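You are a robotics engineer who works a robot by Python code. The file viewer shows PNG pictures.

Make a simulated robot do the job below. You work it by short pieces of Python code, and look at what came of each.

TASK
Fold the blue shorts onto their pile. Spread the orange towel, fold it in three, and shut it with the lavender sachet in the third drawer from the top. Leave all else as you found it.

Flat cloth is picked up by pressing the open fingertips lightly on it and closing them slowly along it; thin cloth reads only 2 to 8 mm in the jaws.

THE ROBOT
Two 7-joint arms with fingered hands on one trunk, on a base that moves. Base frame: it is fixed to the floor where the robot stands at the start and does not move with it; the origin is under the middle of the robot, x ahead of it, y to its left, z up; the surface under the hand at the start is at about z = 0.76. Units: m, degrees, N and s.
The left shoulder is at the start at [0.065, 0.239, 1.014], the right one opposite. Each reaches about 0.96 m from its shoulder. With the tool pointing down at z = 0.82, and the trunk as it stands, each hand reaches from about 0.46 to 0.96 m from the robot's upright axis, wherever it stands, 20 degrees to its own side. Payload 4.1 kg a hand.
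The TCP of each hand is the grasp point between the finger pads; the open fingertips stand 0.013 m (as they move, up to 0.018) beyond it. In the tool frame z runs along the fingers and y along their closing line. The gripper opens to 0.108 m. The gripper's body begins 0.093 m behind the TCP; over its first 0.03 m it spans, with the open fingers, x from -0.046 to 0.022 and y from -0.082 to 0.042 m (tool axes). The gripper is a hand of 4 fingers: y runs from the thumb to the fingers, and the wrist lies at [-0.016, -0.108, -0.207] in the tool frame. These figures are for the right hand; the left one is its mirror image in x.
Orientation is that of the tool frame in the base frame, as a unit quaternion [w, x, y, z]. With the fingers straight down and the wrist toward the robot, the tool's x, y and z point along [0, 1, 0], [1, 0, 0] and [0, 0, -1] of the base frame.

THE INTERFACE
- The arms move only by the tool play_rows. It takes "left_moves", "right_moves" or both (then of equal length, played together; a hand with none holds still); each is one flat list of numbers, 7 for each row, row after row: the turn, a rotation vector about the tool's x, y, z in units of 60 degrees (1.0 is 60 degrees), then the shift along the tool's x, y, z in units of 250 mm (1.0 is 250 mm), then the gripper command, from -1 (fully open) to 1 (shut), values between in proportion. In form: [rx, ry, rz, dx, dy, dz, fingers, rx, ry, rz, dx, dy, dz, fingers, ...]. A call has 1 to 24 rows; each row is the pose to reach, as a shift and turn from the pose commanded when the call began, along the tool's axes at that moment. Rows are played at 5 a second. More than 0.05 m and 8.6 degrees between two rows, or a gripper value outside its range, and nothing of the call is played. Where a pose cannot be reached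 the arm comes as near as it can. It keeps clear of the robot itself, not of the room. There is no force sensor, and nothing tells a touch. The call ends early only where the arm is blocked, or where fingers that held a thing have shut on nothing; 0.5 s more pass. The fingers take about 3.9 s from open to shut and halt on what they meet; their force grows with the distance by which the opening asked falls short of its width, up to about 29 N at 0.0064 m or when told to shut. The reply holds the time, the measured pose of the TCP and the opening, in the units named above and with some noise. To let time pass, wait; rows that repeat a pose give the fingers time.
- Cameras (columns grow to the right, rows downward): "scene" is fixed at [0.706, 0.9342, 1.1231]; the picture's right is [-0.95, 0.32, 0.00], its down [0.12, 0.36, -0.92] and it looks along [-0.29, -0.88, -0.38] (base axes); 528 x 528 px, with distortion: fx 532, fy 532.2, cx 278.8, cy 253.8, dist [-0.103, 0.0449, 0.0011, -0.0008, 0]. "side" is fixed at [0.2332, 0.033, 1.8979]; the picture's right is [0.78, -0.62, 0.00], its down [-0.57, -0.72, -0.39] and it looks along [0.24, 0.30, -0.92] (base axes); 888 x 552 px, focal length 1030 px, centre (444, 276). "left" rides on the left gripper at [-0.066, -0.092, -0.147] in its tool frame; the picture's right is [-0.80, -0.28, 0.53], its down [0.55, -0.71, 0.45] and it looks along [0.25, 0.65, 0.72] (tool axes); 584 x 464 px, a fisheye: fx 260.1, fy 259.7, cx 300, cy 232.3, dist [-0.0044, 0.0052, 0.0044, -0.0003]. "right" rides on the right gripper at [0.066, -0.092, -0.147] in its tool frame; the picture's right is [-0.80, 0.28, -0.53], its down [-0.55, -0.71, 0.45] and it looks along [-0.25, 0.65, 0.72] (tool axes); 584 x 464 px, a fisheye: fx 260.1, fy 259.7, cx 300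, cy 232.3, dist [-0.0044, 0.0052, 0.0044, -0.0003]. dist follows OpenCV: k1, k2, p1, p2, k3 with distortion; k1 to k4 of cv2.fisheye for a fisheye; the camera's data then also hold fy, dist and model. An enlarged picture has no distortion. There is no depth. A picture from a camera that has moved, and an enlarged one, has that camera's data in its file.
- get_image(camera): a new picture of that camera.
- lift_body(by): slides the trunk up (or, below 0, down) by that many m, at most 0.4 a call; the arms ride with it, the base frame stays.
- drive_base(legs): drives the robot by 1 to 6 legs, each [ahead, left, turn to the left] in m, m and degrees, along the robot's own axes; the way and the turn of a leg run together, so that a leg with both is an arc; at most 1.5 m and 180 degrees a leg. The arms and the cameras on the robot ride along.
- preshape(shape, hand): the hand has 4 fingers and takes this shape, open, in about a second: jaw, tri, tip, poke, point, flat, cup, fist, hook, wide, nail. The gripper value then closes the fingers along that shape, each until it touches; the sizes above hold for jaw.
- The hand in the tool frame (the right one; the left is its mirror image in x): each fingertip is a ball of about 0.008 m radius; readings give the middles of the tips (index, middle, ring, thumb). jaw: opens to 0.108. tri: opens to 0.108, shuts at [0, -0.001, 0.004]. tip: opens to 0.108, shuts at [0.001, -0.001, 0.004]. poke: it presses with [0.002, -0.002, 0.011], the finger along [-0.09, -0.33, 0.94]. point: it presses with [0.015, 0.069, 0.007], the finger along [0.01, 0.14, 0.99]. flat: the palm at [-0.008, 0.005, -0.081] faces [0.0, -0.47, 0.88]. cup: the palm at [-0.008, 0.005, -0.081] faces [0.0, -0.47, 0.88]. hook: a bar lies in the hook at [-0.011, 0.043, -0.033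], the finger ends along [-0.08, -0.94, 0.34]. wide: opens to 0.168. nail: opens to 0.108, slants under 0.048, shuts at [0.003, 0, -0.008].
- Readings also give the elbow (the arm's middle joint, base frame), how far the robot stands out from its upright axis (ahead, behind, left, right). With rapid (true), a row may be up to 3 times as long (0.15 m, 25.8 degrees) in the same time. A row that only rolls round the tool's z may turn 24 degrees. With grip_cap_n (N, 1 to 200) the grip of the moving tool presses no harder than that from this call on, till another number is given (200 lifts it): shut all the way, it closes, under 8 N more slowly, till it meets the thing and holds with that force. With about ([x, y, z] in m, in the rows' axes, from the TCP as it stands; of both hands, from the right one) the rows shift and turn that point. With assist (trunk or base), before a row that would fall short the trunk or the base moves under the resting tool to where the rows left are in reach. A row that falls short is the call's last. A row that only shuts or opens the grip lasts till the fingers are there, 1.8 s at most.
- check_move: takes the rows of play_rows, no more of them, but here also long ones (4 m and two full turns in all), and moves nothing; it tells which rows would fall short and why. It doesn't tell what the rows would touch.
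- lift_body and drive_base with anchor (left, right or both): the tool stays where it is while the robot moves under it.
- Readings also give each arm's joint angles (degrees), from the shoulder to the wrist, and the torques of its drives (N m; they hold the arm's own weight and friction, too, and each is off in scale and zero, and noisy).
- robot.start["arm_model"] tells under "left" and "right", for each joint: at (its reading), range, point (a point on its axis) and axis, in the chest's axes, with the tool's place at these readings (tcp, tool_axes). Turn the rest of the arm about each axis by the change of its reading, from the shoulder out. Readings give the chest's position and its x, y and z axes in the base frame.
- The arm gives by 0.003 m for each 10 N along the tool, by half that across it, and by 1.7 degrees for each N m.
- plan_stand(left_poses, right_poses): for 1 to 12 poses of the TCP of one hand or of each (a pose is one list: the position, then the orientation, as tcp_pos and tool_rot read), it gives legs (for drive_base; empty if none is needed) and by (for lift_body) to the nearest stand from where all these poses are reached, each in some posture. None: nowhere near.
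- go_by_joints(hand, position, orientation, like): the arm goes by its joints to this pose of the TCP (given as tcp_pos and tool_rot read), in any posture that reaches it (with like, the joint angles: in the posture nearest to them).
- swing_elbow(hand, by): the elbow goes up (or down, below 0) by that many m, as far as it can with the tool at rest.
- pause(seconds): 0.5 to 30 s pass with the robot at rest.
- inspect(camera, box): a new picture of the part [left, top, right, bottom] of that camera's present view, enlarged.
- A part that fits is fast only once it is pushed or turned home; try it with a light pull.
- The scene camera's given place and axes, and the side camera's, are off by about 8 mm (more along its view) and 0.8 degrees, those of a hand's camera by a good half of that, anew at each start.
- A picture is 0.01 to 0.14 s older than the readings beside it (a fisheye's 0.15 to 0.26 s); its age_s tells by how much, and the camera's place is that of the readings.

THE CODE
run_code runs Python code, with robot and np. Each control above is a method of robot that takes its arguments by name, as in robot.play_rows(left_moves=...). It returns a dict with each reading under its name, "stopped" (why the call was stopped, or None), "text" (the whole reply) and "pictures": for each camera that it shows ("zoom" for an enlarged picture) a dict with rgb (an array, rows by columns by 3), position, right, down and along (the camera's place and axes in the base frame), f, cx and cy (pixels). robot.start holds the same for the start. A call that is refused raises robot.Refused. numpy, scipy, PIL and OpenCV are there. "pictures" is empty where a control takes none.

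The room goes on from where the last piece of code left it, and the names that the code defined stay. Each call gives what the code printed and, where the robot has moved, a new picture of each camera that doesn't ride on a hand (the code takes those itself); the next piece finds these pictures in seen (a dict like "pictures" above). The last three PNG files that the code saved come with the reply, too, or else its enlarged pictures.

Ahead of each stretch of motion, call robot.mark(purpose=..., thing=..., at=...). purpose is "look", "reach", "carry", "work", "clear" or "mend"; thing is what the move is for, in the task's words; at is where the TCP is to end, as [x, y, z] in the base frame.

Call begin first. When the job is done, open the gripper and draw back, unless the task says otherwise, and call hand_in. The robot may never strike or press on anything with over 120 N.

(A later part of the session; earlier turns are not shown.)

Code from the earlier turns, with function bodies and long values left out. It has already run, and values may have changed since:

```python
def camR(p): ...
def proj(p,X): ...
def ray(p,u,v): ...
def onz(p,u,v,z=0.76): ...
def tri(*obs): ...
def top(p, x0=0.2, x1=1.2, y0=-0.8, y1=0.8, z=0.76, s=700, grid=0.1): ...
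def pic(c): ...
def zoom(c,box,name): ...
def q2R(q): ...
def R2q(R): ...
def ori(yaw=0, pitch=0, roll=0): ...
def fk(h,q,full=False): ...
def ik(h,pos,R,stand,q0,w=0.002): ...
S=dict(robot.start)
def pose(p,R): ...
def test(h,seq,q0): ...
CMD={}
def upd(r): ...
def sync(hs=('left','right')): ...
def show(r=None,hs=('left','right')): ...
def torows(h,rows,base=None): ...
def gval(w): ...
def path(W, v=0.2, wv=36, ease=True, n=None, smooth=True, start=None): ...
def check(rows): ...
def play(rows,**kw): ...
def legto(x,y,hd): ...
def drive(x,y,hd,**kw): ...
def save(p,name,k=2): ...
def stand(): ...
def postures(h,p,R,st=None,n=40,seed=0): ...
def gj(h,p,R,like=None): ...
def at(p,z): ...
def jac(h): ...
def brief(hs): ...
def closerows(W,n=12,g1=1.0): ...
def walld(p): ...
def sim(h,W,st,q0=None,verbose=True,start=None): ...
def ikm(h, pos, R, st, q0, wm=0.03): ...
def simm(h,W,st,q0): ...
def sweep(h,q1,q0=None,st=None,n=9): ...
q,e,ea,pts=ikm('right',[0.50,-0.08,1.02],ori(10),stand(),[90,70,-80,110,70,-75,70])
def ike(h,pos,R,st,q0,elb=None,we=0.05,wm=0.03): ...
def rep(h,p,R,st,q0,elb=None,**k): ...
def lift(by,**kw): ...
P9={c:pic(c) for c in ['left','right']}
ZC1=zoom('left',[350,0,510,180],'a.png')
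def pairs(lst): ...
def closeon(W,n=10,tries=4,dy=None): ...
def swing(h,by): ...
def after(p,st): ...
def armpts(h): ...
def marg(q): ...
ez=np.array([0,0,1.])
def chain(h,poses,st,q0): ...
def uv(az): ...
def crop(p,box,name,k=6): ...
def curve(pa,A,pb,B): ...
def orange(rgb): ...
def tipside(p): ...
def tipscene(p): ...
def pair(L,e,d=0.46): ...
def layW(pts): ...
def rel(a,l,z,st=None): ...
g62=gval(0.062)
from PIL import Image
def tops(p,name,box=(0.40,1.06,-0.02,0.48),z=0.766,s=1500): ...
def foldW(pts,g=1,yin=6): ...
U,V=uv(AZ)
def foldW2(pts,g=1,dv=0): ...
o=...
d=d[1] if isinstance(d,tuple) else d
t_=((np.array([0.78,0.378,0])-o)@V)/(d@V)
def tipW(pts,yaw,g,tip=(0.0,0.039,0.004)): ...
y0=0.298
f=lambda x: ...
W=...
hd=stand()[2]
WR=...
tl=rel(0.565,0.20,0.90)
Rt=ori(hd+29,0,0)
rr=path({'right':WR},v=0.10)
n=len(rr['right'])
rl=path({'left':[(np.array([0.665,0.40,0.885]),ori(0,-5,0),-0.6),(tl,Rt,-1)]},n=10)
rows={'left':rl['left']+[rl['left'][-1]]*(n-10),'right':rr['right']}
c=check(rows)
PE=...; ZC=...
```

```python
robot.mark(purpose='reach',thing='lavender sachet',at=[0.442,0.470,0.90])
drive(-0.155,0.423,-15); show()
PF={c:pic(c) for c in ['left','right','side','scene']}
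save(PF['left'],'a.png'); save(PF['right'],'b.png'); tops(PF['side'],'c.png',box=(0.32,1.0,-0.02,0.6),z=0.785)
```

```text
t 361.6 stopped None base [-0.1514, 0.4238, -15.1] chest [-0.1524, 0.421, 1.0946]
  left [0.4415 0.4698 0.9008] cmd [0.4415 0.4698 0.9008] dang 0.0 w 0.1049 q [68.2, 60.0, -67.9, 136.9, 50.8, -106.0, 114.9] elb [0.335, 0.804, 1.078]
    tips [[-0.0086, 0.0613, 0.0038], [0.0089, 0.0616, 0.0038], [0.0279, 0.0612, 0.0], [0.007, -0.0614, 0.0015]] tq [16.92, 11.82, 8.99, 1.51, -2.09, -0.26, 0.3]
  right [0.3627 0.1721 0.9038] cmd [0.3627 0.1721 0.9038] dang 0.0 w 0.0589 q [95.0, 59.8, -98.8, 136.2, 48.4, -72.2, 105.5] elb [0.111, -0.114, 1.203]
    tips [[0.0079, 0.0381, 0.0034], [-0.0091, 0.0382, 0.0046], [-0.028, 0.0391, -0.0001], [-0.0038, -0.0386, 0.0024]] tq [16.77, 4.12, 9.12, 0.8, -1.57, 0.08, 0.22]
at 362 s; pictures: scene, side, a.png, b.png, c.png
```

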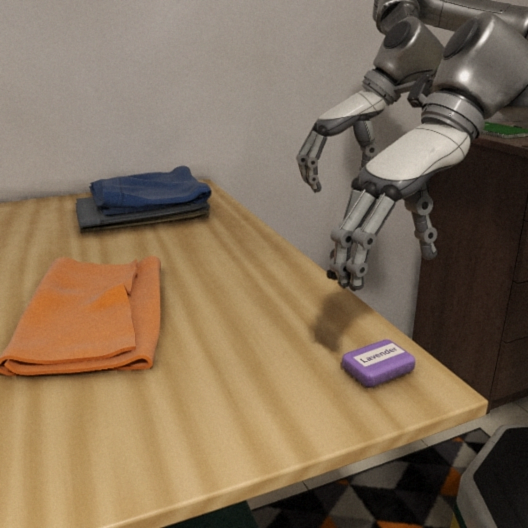

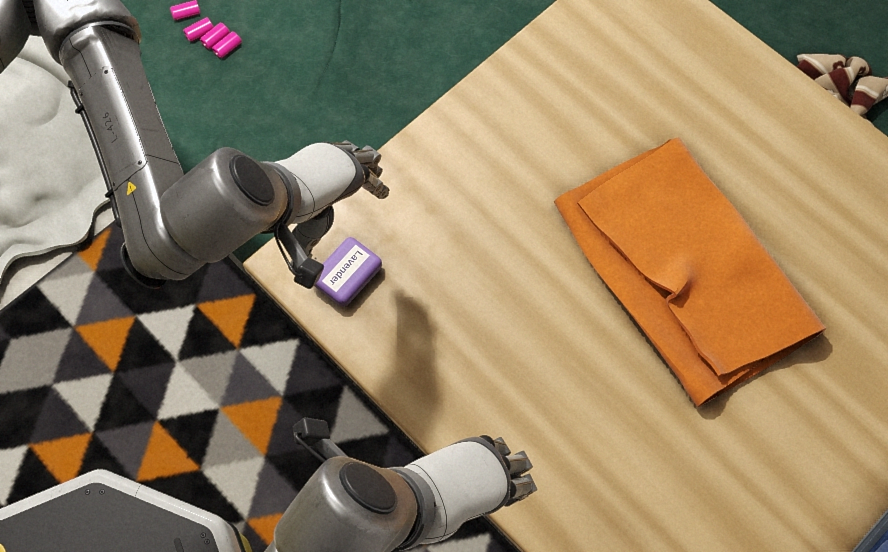

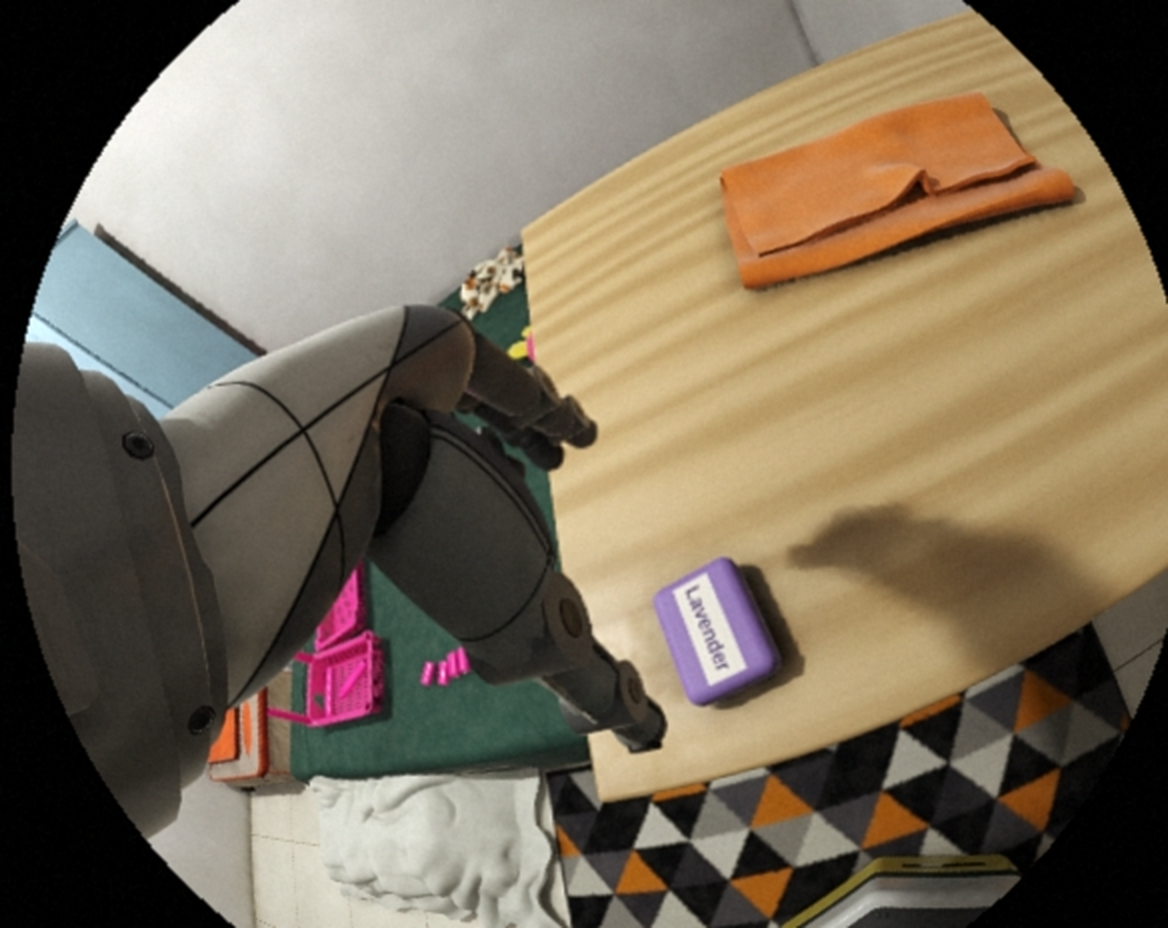

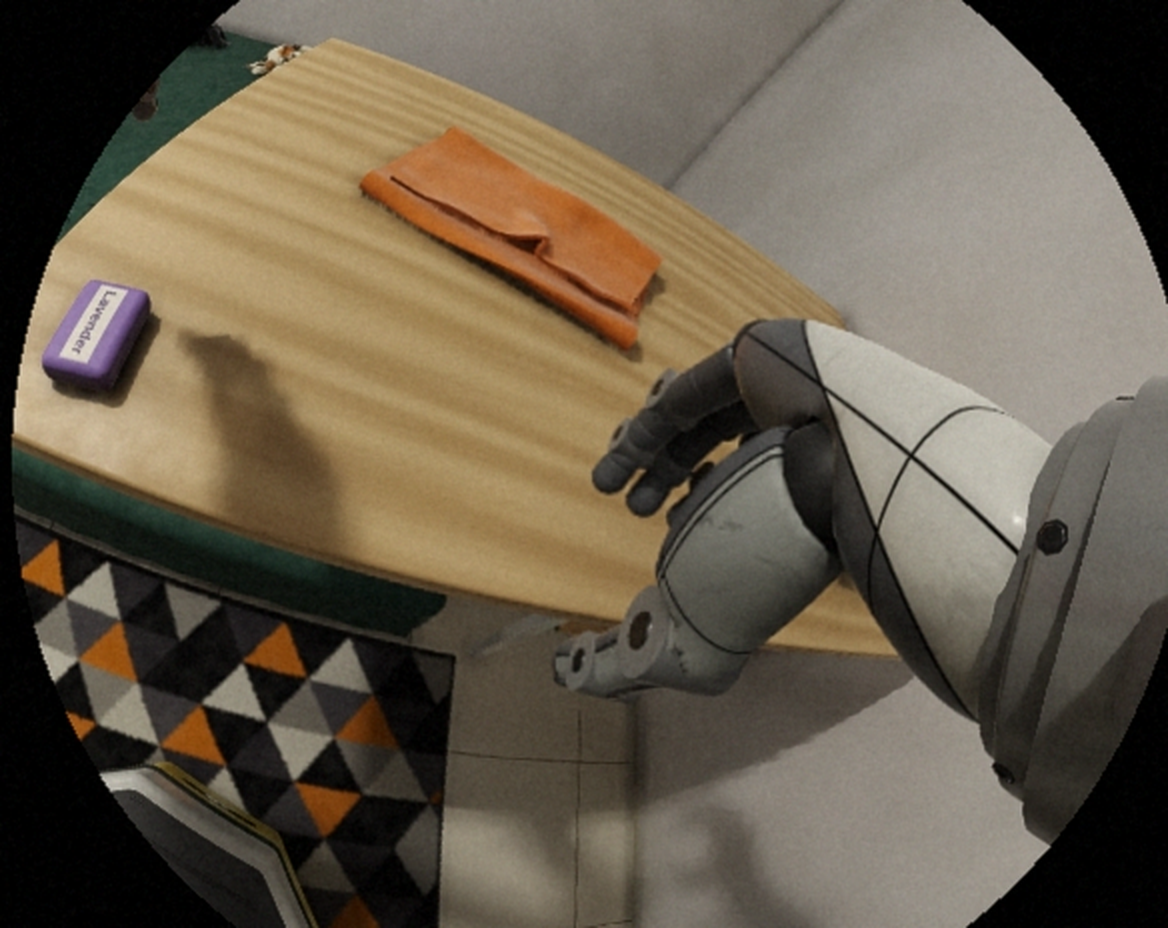

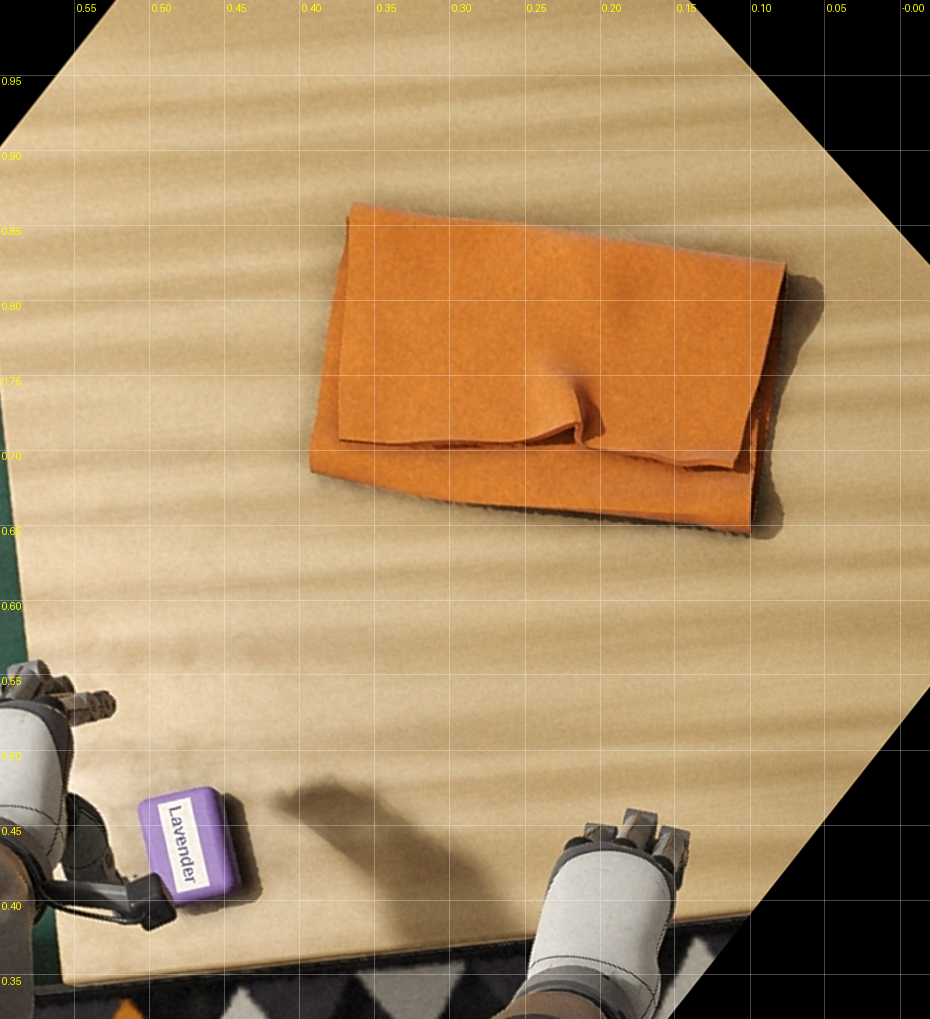

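```python
Lp=PF['left']
cs=np.array([onz(Lp,u/2,v/2,0.779) for u,v in [(652,595),(728,553),(784,668),(695,710)]]); print(cs.round(3),cs.mean(0))
print('label',tri((Lp,672/2,590/2),(PF['right'],104/2,285/2)),tri((Lp,746/2,670/2),(PF['right'],88/2,363/2)))
```

```text
[[0.474 0.507 0.779]
 [0.485 0.456 0.779]
 [0.412 0.438 0.779]
 [0.401 0.49  0.779]] [0.44283851 0.4727303  0.779     ]
label (array([0.47938041, 0.49954442, 0.76425154]), [0.00040001397985218247, 0.0004000139798518802]) (array([0.41847337, 0.45995708, 0.77096325]), [0.001069552769447279, 0.0010695527694473922])
at 362 s; pictures: none, as the robot has not moved
```

```python
print(stand(), S['left_tcp_pos'], S['left_grip_width'])
RS=ori(13.5,0,0); PS=np.array([0.4443,0.4665,0.7775])
rows=path({'left':[(PS+0.04*ez,RS,-1),(PS,RS,-1)]},v=0.13); c=check(rows)
if 'short' not in c['text']:
    robot.mark(purpose='reach',thing='lavender sachet',at=list(PS))
    play(rows); brief(['left'])
    ZL=zoom('left',[220,150,440,400],'a.png')
```

```text
(-0.1514, 0.4238, -15.1, 1.0946) [0.4415, 0.4698, 0.9008] 0.1049
7 rows: every row is in reach
left fingertips at the last pose, as now bent (base frame): [[0.506, 0.473, 0.773], [0.502, 0.491, 0.773], [0.498, 0.509, 0.777], [0.384, 0.46, 0.775]]
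l cmd [0.4443 0.4665 0.7775] d [ 0.   1.5 -0.4] ang [0.1 0.3 0.1] w 0.1049 tipz [3.8, 3.8, 0.0, 1.5] tipy [61.3, 61.6, 61.2, -61.4] tq [15.92, 13.06, 8.82, 2.9, -2.05, -0.28, 0.27]
at 364 s; pictures: scene, side, a.png
```

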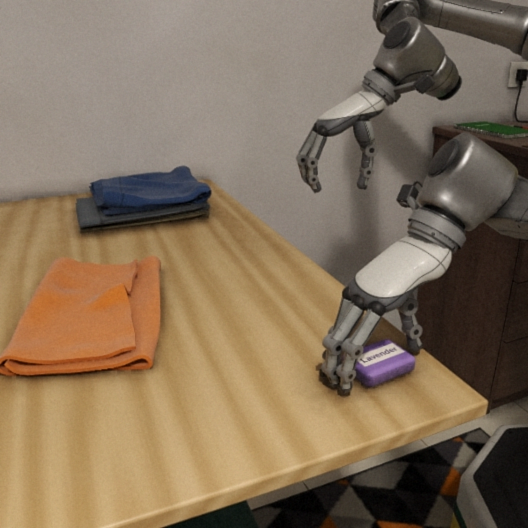

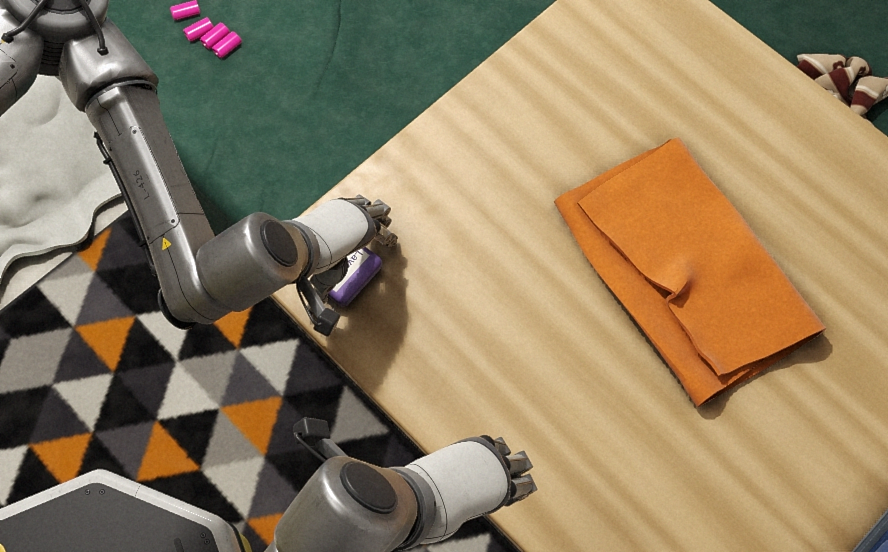

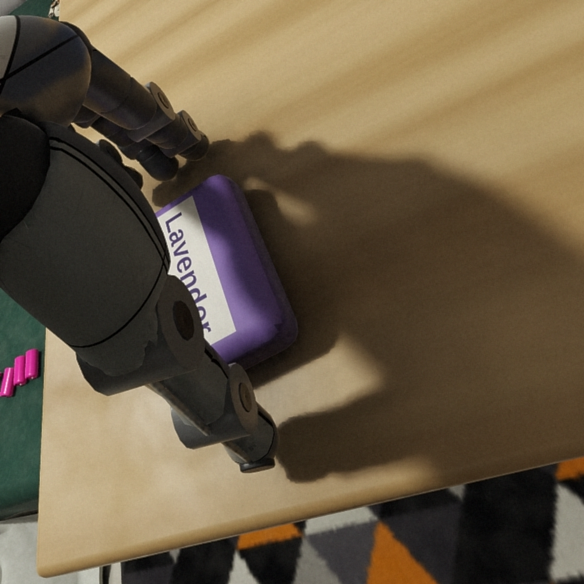

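```python
PS2=PS-0.0012*ez
play({'left':[(PS2,RS,1)]*2},grip_cap_n=8); brief(['left'])
print(S['stopped'])
w=S['left_grip_width']
if 0.055<w<0.085:
    robot.mark(purpose='carry',thing='lavender sachet',at=[-0.6,-0.05,0.35])
    rows=path({'left':[(PS+0.03*ez,RS,1),(rel(0.56,0.19,0.90),ori(-8,0,0),1)]},v=0.15)
    play(rows); brief(['left'])
ZL=zoom('left',[220,150,440,400],'a.png')
```

```text
l cmd [0.4443 0.4665 0.7763] d [ 0.8  1.5 -0.4] ang [0.1 0.3 0.1] w 0.0916 tipz [6.2, 3.8, 0.4, 3.3] tipy [51.9, 50.8, 51.7, -49.9] tq [16.93, 12.3, 9.1, 2.47, -2.04, -0.46, 0.38]
None
at 365 s; pictures: scene, side, a.png
```

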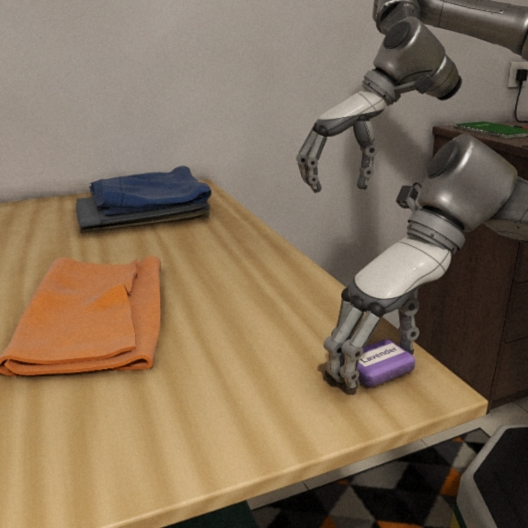

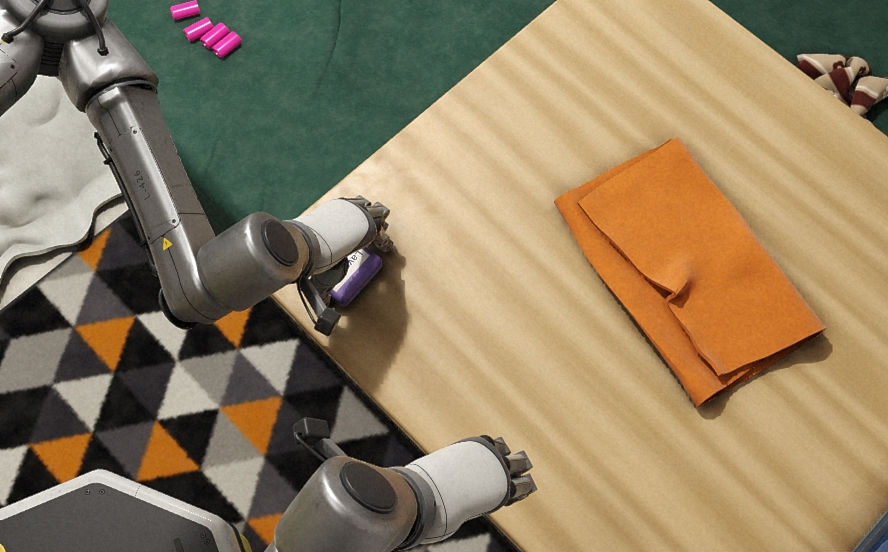

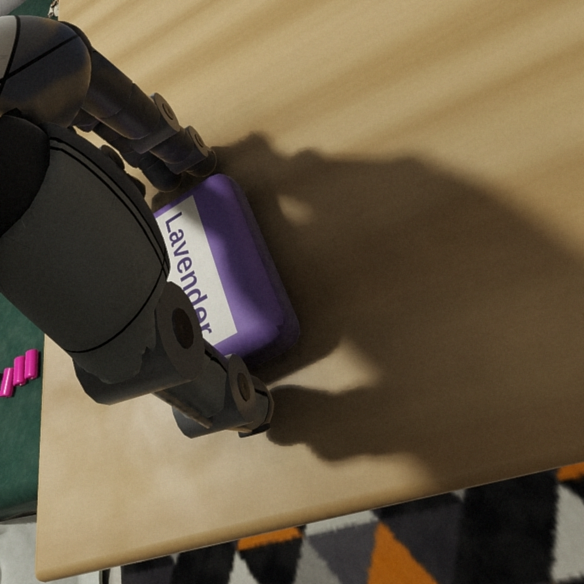

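```python
play({'left':[(PS2,RS,1)]*5}); brief(['left'])
print(S['stopped'])
w=S['left_grip_width']
if 0.055<w<0.082:
    robot.mark(purpose='carry',thing='lavender sachet',at=[-0.6,-0.05,0.35])
    rows=path({'left':[(PS+0.03*ez,RS,1),(rel(0.56,0.19,0.90),ori(-8,0,0),1)]},v=0.15)
    play(rows); brief(['left'])
ZL=zoom('left',[220,150,440,400],'a.png')
```

```text
l cmd [0.4443 0.4665 0.7763] d [ 0.3  0.8 -0.6] ang [0.1 0.1 0.1] w 0.0774 tipz [6.2, 3.5, -0.9, 2.6] tipy [51.9, 46.0, 45.5, -41.1] tq [16.44, 12.89, 8.85, 2.57, -1.96, -0.4, 0.33]
None
l cmd [0.4387 0.4614 0.9   ] d [ 0.2  1.3 -0.3] ang [ 0.1 -0.1  0.1] w 0.0769 tipz [6.2, 3.5, 0.2, 2.3] tipy [51.9, 46.0, 45.9, -41.6] tq [15.47, 12.31, 8.89, 1.13, -2.13, -0.02, 0.24]
at 369 s; pictures: scene, side, a.png
```

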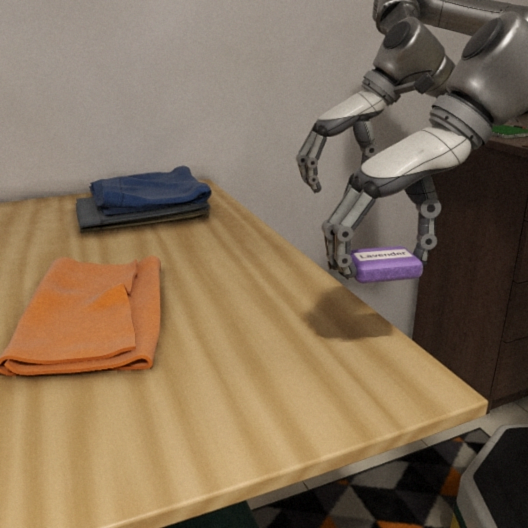

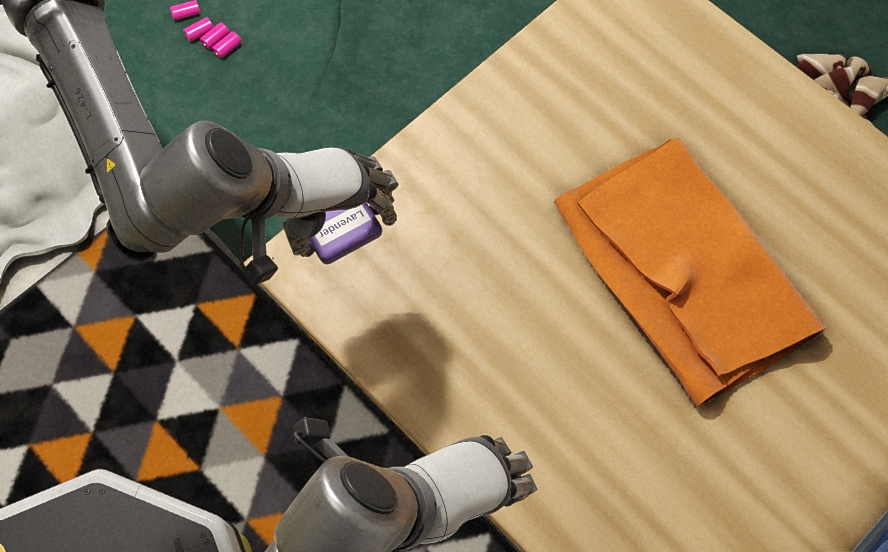

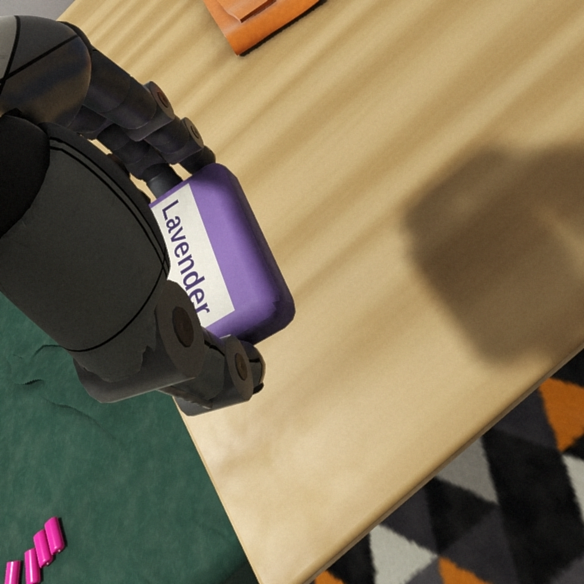

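```python
save(P9['left'],'a.png'); Image.fromarray(ZC1['rgb']).save('b.png')
print(P9['left']['position'],P9['left']['along'],ZC1['position'],ZC1['along'])
im=top(P9['left'],-2.0,0.6,-0.8,1.6,z=0.0,s=400,grid=0.2); (Image.fromarray(im) if isinstance(im,np.ndarray) else im).save('c.png')
```

```text
[0.5125 0.5208 1.2872] [-0.0511 -0.6946 -0.7176] [0.5125 0.5208 1.2872] [-0.0511 -0.6946 -0.7176]
at 369 s; pictures: a.png, b.png, c.png
```

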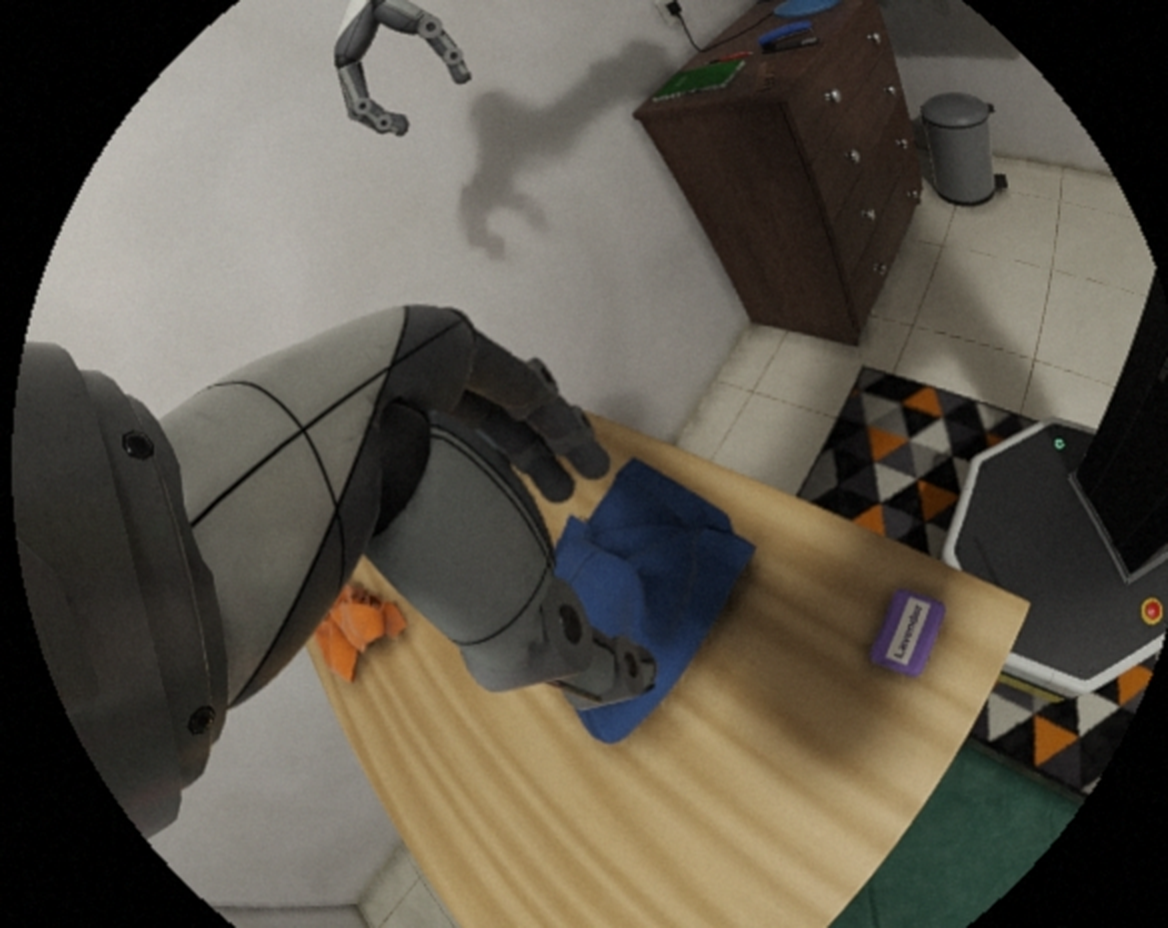

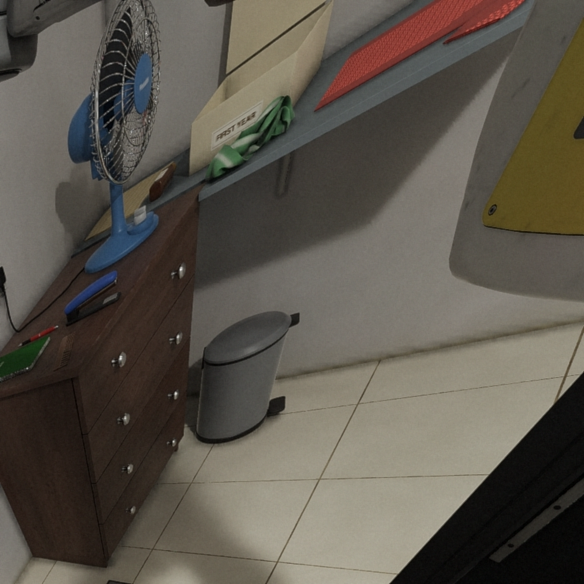

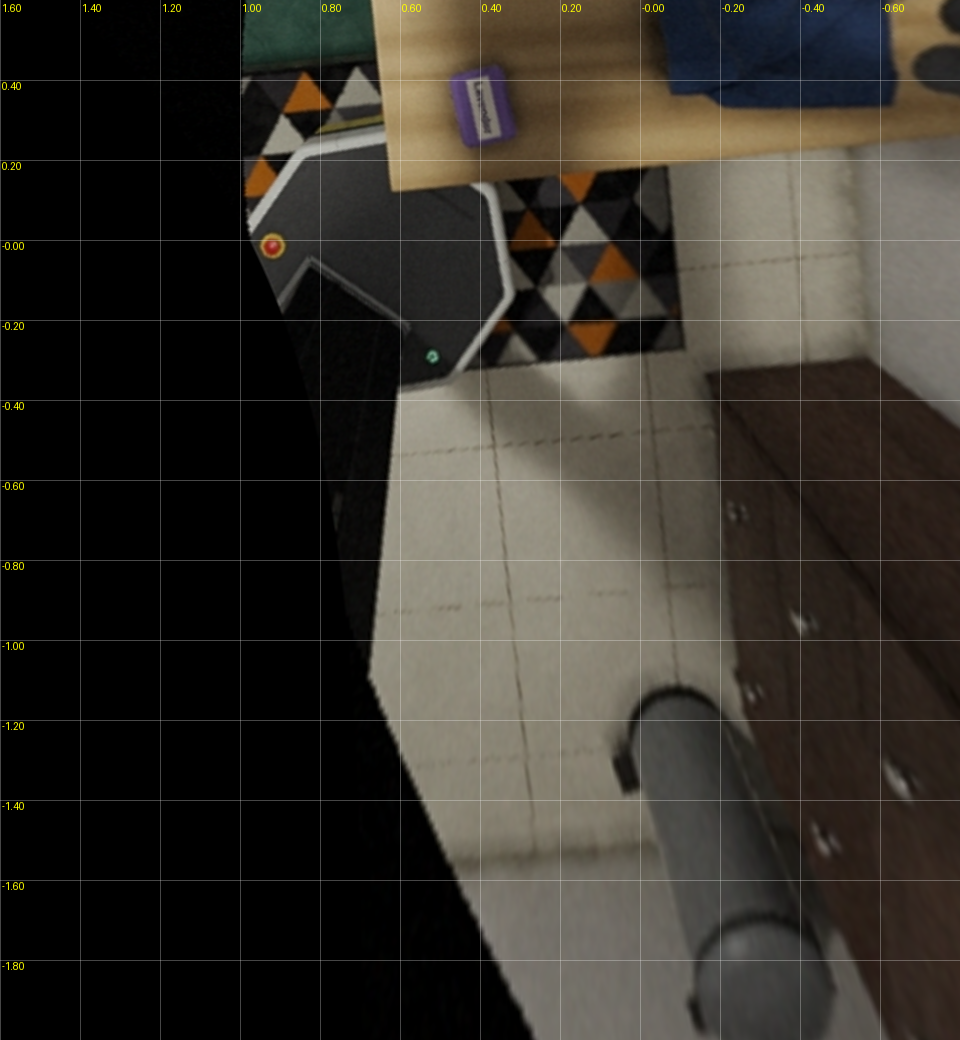

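```python
allp={}
for k_,v_ in list(globals().items()):
    if isinstance(v_,dict):
        if 'rgb' in v_: allp[k_]=v_
        else:
            for k2,v2 in v_.items():
                if isinstance(v2,dict) and 'rgb' in v2: allp[f'{k_}[{k2}]']=v2
for k2,v2 in robot.start['pictures'].items(): allp['start '+k2]=v2
pts=np.array([[x,y,0] for x in [-1.0,-0.75,-0.5] for y in [0.7,0.85,1.0]])
res=[]
for k_,p in allp.items():
    try:
        uvs=np.array(proj(p,pts)); H,Wd=p['rgb'].shape[:2]
        d=(pts-np.array(p['position'])); cosang=d@np.array(p['along'])/np.linalg.norm(d,axis=1)
        ok=(uvs[:,0]>0)&(uvs[:,0]<Wd)&(uvs[:,1]>0)&(uvs[:,1]<H)&(cosang>0.45)
        if ok.sum(): res.append((int(ok.sum()),k_))
    except Exception as e: pass
print(len(allp),sorted(res,reverse=True)[:10]); print(S['stands out'])
for (n,k_),f_ in zip(sorted(res,reverse=True)[:3],['a.png','b.png','c.png']): save(allp[k_],f_)
```

```text
Traceback (most recent call last):
  File "code129", line 6, in <module>
    for k2,v2 in v_.items():
                 ~~~~~~~~^^
RuntimeError: dictionary changed size during iteration
at 369 s; pictures: none, as the robot has not moved
```

```python
def gather():
    out={}
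    for k_,v_ in list(globals().items()):
        if isinstance(v_,dict) and k_!='allp':
            if 'rgb' in v_: out[k_]=v_
            else:
                for k2,v2 in list(v_.items()):
                    if isinstance(v2,dict) and 'rgb' in v2: out[f'{k_}[{k2}]']=v2
    return out
allp=gather()
pts=np.array([[x,y,0] for x in [-1.0,-0.75,-0.5] for y in [0.7,0.85,1.0]])
res=[]
for k_,p in allp.items():
    try:
        uvs=np.array(proj(p,pts)); H,Wd=p['rgb'].shape[:2]
        d=(pts-np.array(p['position'])); cosang=d@np.array(p['along'])/np.linalg.norm(d,axis=1)
        ok=(uvs[:,0]>0)&(uvs[:,0]<Wd)&(uvs[:,1]>0)&(uvs[:,1]<H)&(cosang>0.45)
        if ok.sum(): res.append((int(ok.sum()),k_))
    except Exception as e: pass
print(len(allp),sorted(res,reverse=True)[:10]); print(S['stands out'])
for (n,k_),f_ in zip(sorted(res,reverse=True)[:3],['a.png','b.png','c.png']): save(allp[k_],f_)
```

```text
192 [(2, 'v_[P9[left]]'), (2, 'P9[left]'), (1, 'v_[ZC1]'), (1, 'ZC1')]
[0.64, 0.29, 0.59, 0.53]
at 369 s; pictures: a.png, b.png, c.png
```

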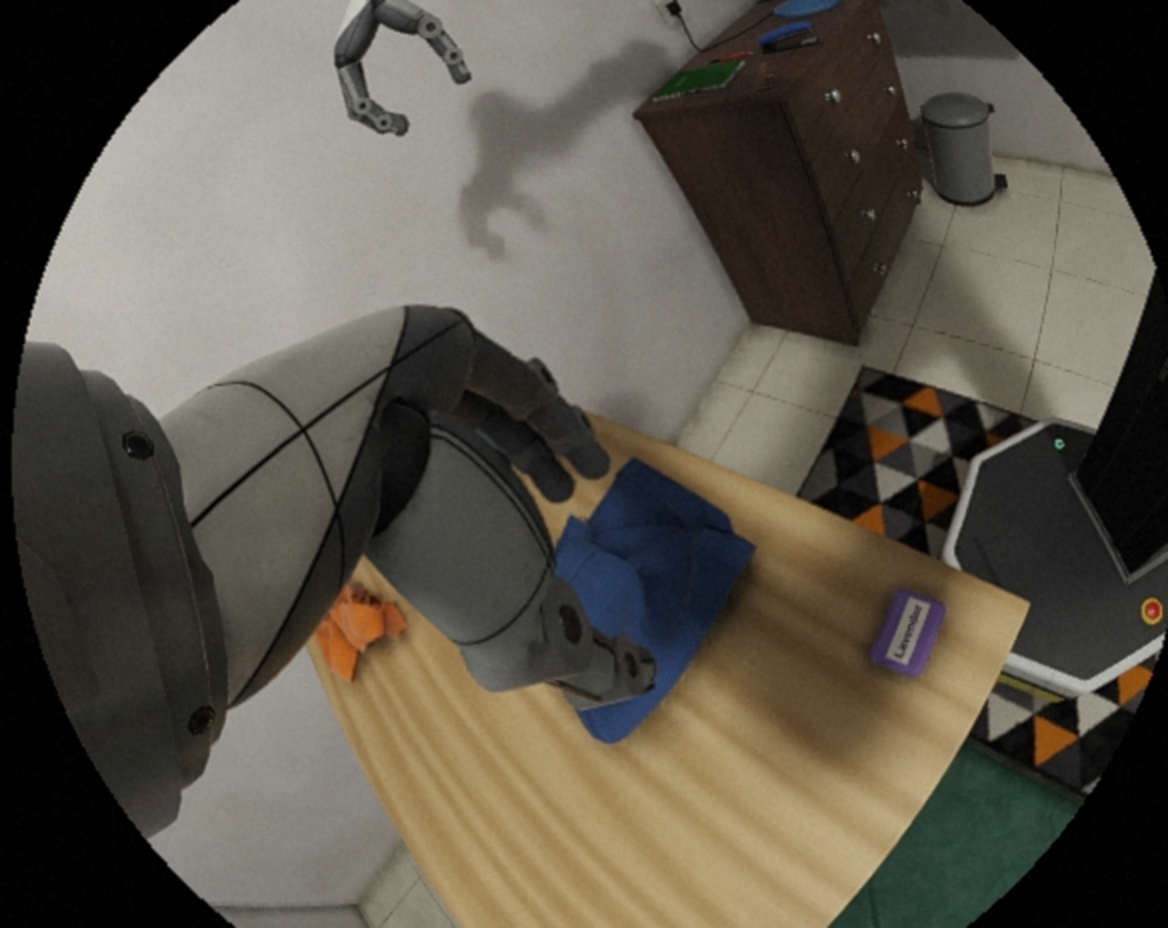

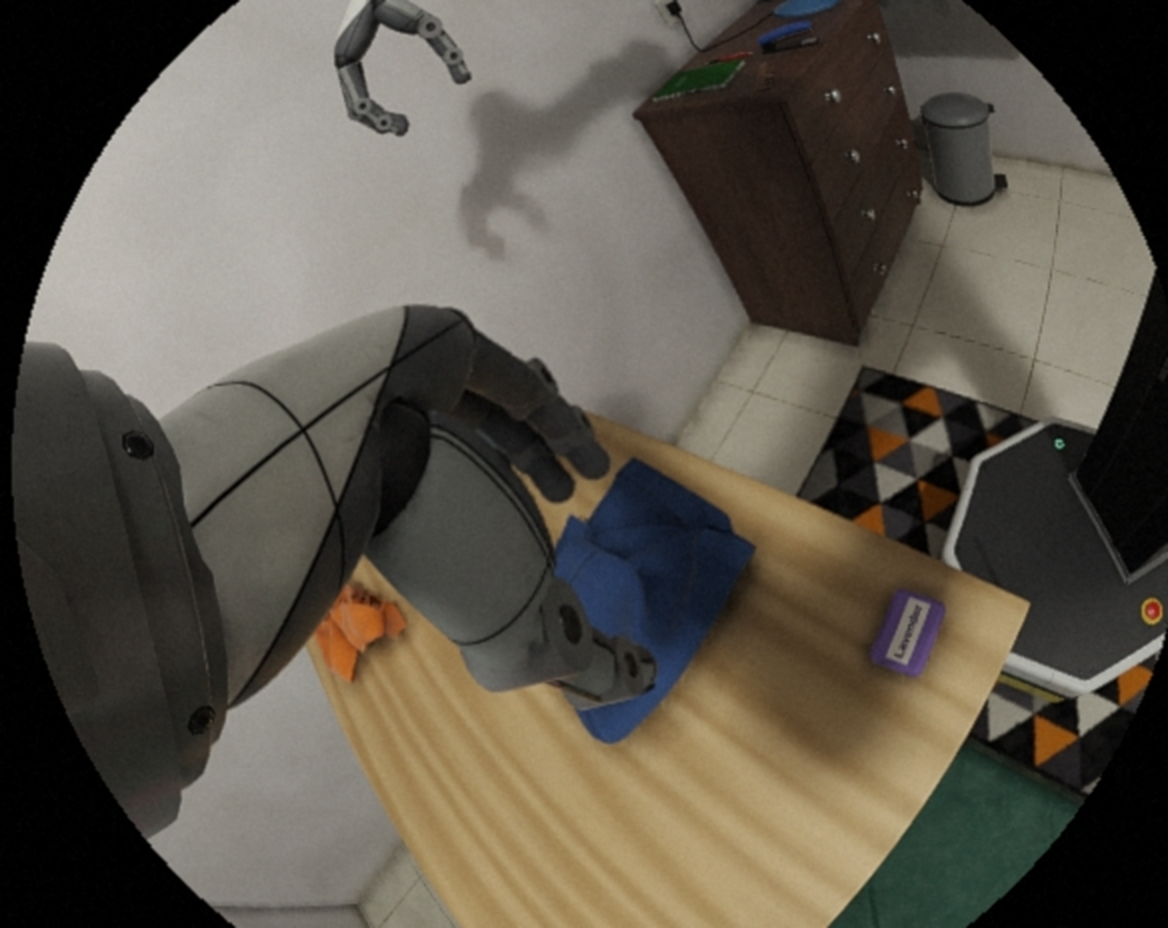

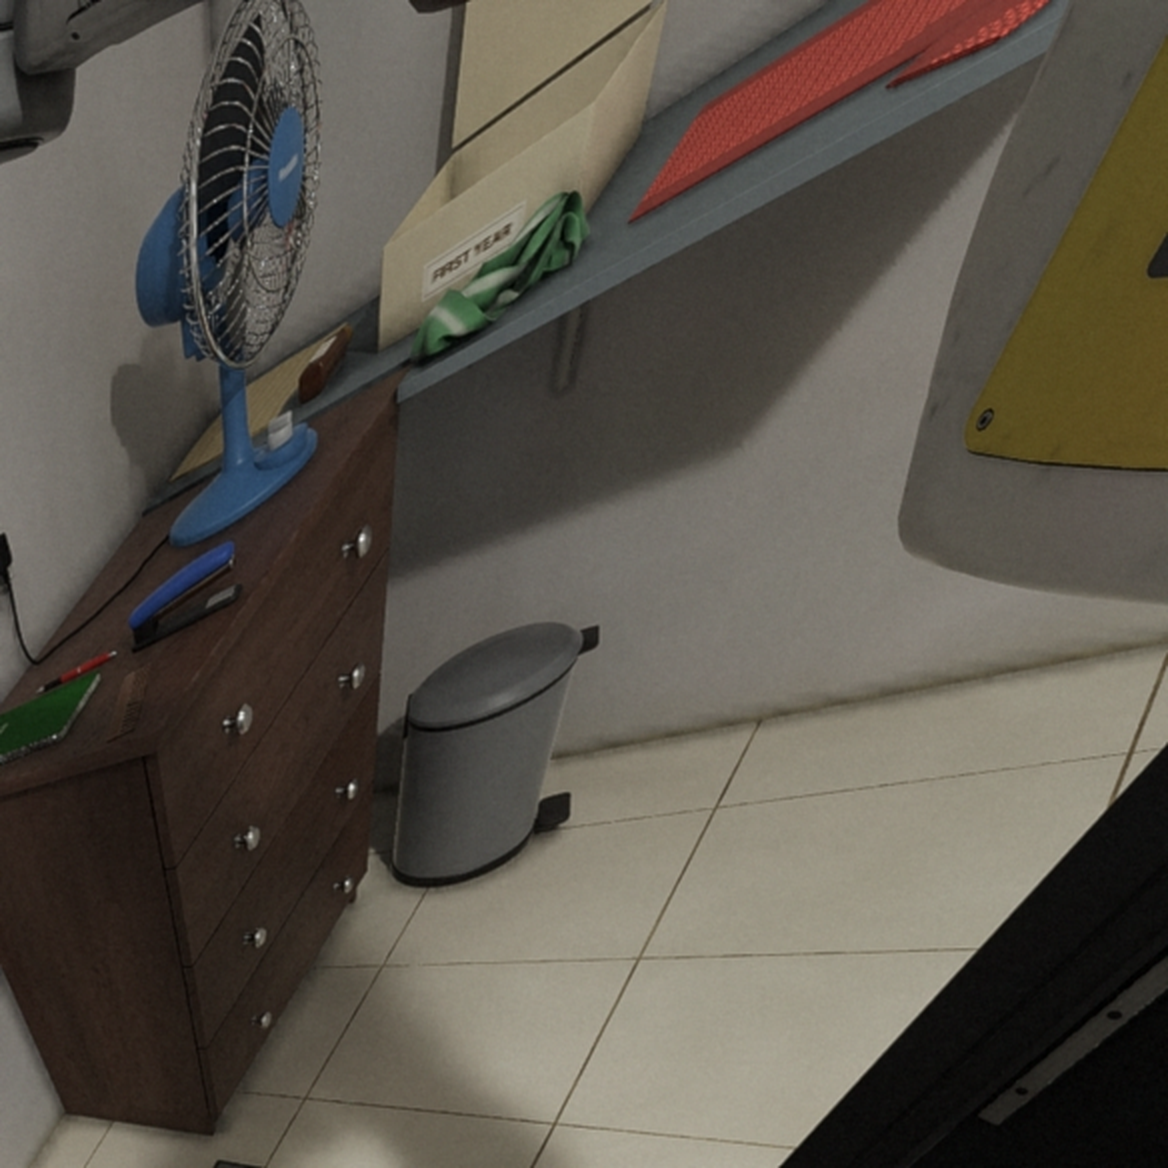

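```python
UC,VC=uv(-84)   # UC: into the chest, VC: robot's left (+x)
o=np.array(ZC1['position']); Fp=np.array([-0.33,-0.165,0])
def rr_(p,u,v):
    d=ray(p,u,v); return d[1] if isinstance(d,tuple) else d
for u,v in [(243,718),(250,838),(258,937),(264,1020),(362,542),(356,676),(350,790),(348,886)]:
    d=rr_(ZC1,u/2,v/2); t_=((Fp-0.025*UC-o)@UC)/(d@UC); print(np.round(o+t_*d,3))
robot.mark(purpose='carry',thing='lavender sachet',at=[-0.18,0.11,0.9])
drive(-0.43,0.65,-84); show()
PG={c:pic(c) for c in ['left','right']}
save(PG['left'],'a.png'); save(PG['right'],'b.png')
```

```text
[-0.598 -0.168  0.708]
[-0.587 -0.167  0.524]
[-0.584 -0.167  0.322]
[-0.577 -0.166  0.108]
[-1.022 -0.213  0.7  ]
[-1.016 -0.212  0.514]
[-1.004 -0.211  0.314]
[-1.008 -0.211  0.09 ]
t 372.8 stopped None base [-0.4285, 0.6496, -83.9] chest [-0.4498, 0.6448, 1.0936]
  left [-0.1833  0.1134  0.9   ] cmd [-0.1833  0.1134  0.9   ] dang 0.0 w 0.0767 q [69.2, 69.7, -73.0, 139.7, 46.1, -84.5, 96.4] elb [0.133, 0.377, 1.11]
    tips [[-0.0082, 0.0519, 0.0062], [0.009, 0.0452, 0.0038], [0.0269, 0.0459, 0.0002], [0.0042, -0.0416, 0.0023]] tq [15.22, 12.64, 8.69, 0.82, -1.9, 0.03, 0.24]
  right [-0.4813  0.0791  0.9036] cmd [-0.4813  0.0791  0.9036] dang 0.0 w 0.0589 q [96.1, 57.6, -98.5, 136.1, 49.6, -74.0, 106.5] elb [-0.825, 0.204, 1.208]
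    tips [[0.0079, 0.0381, 0.0034], [-0.0091, 0.0382, 0.0046], [-0.028, 0.0391, -0.0001], [-0.0038, -0.0386, 0.0024]] tq [18.21, 3.25, 8.92, 0.3, -1.54, -0.05, 0.15]
at 373 s; pictures: scene, side, a.png, b.png
```

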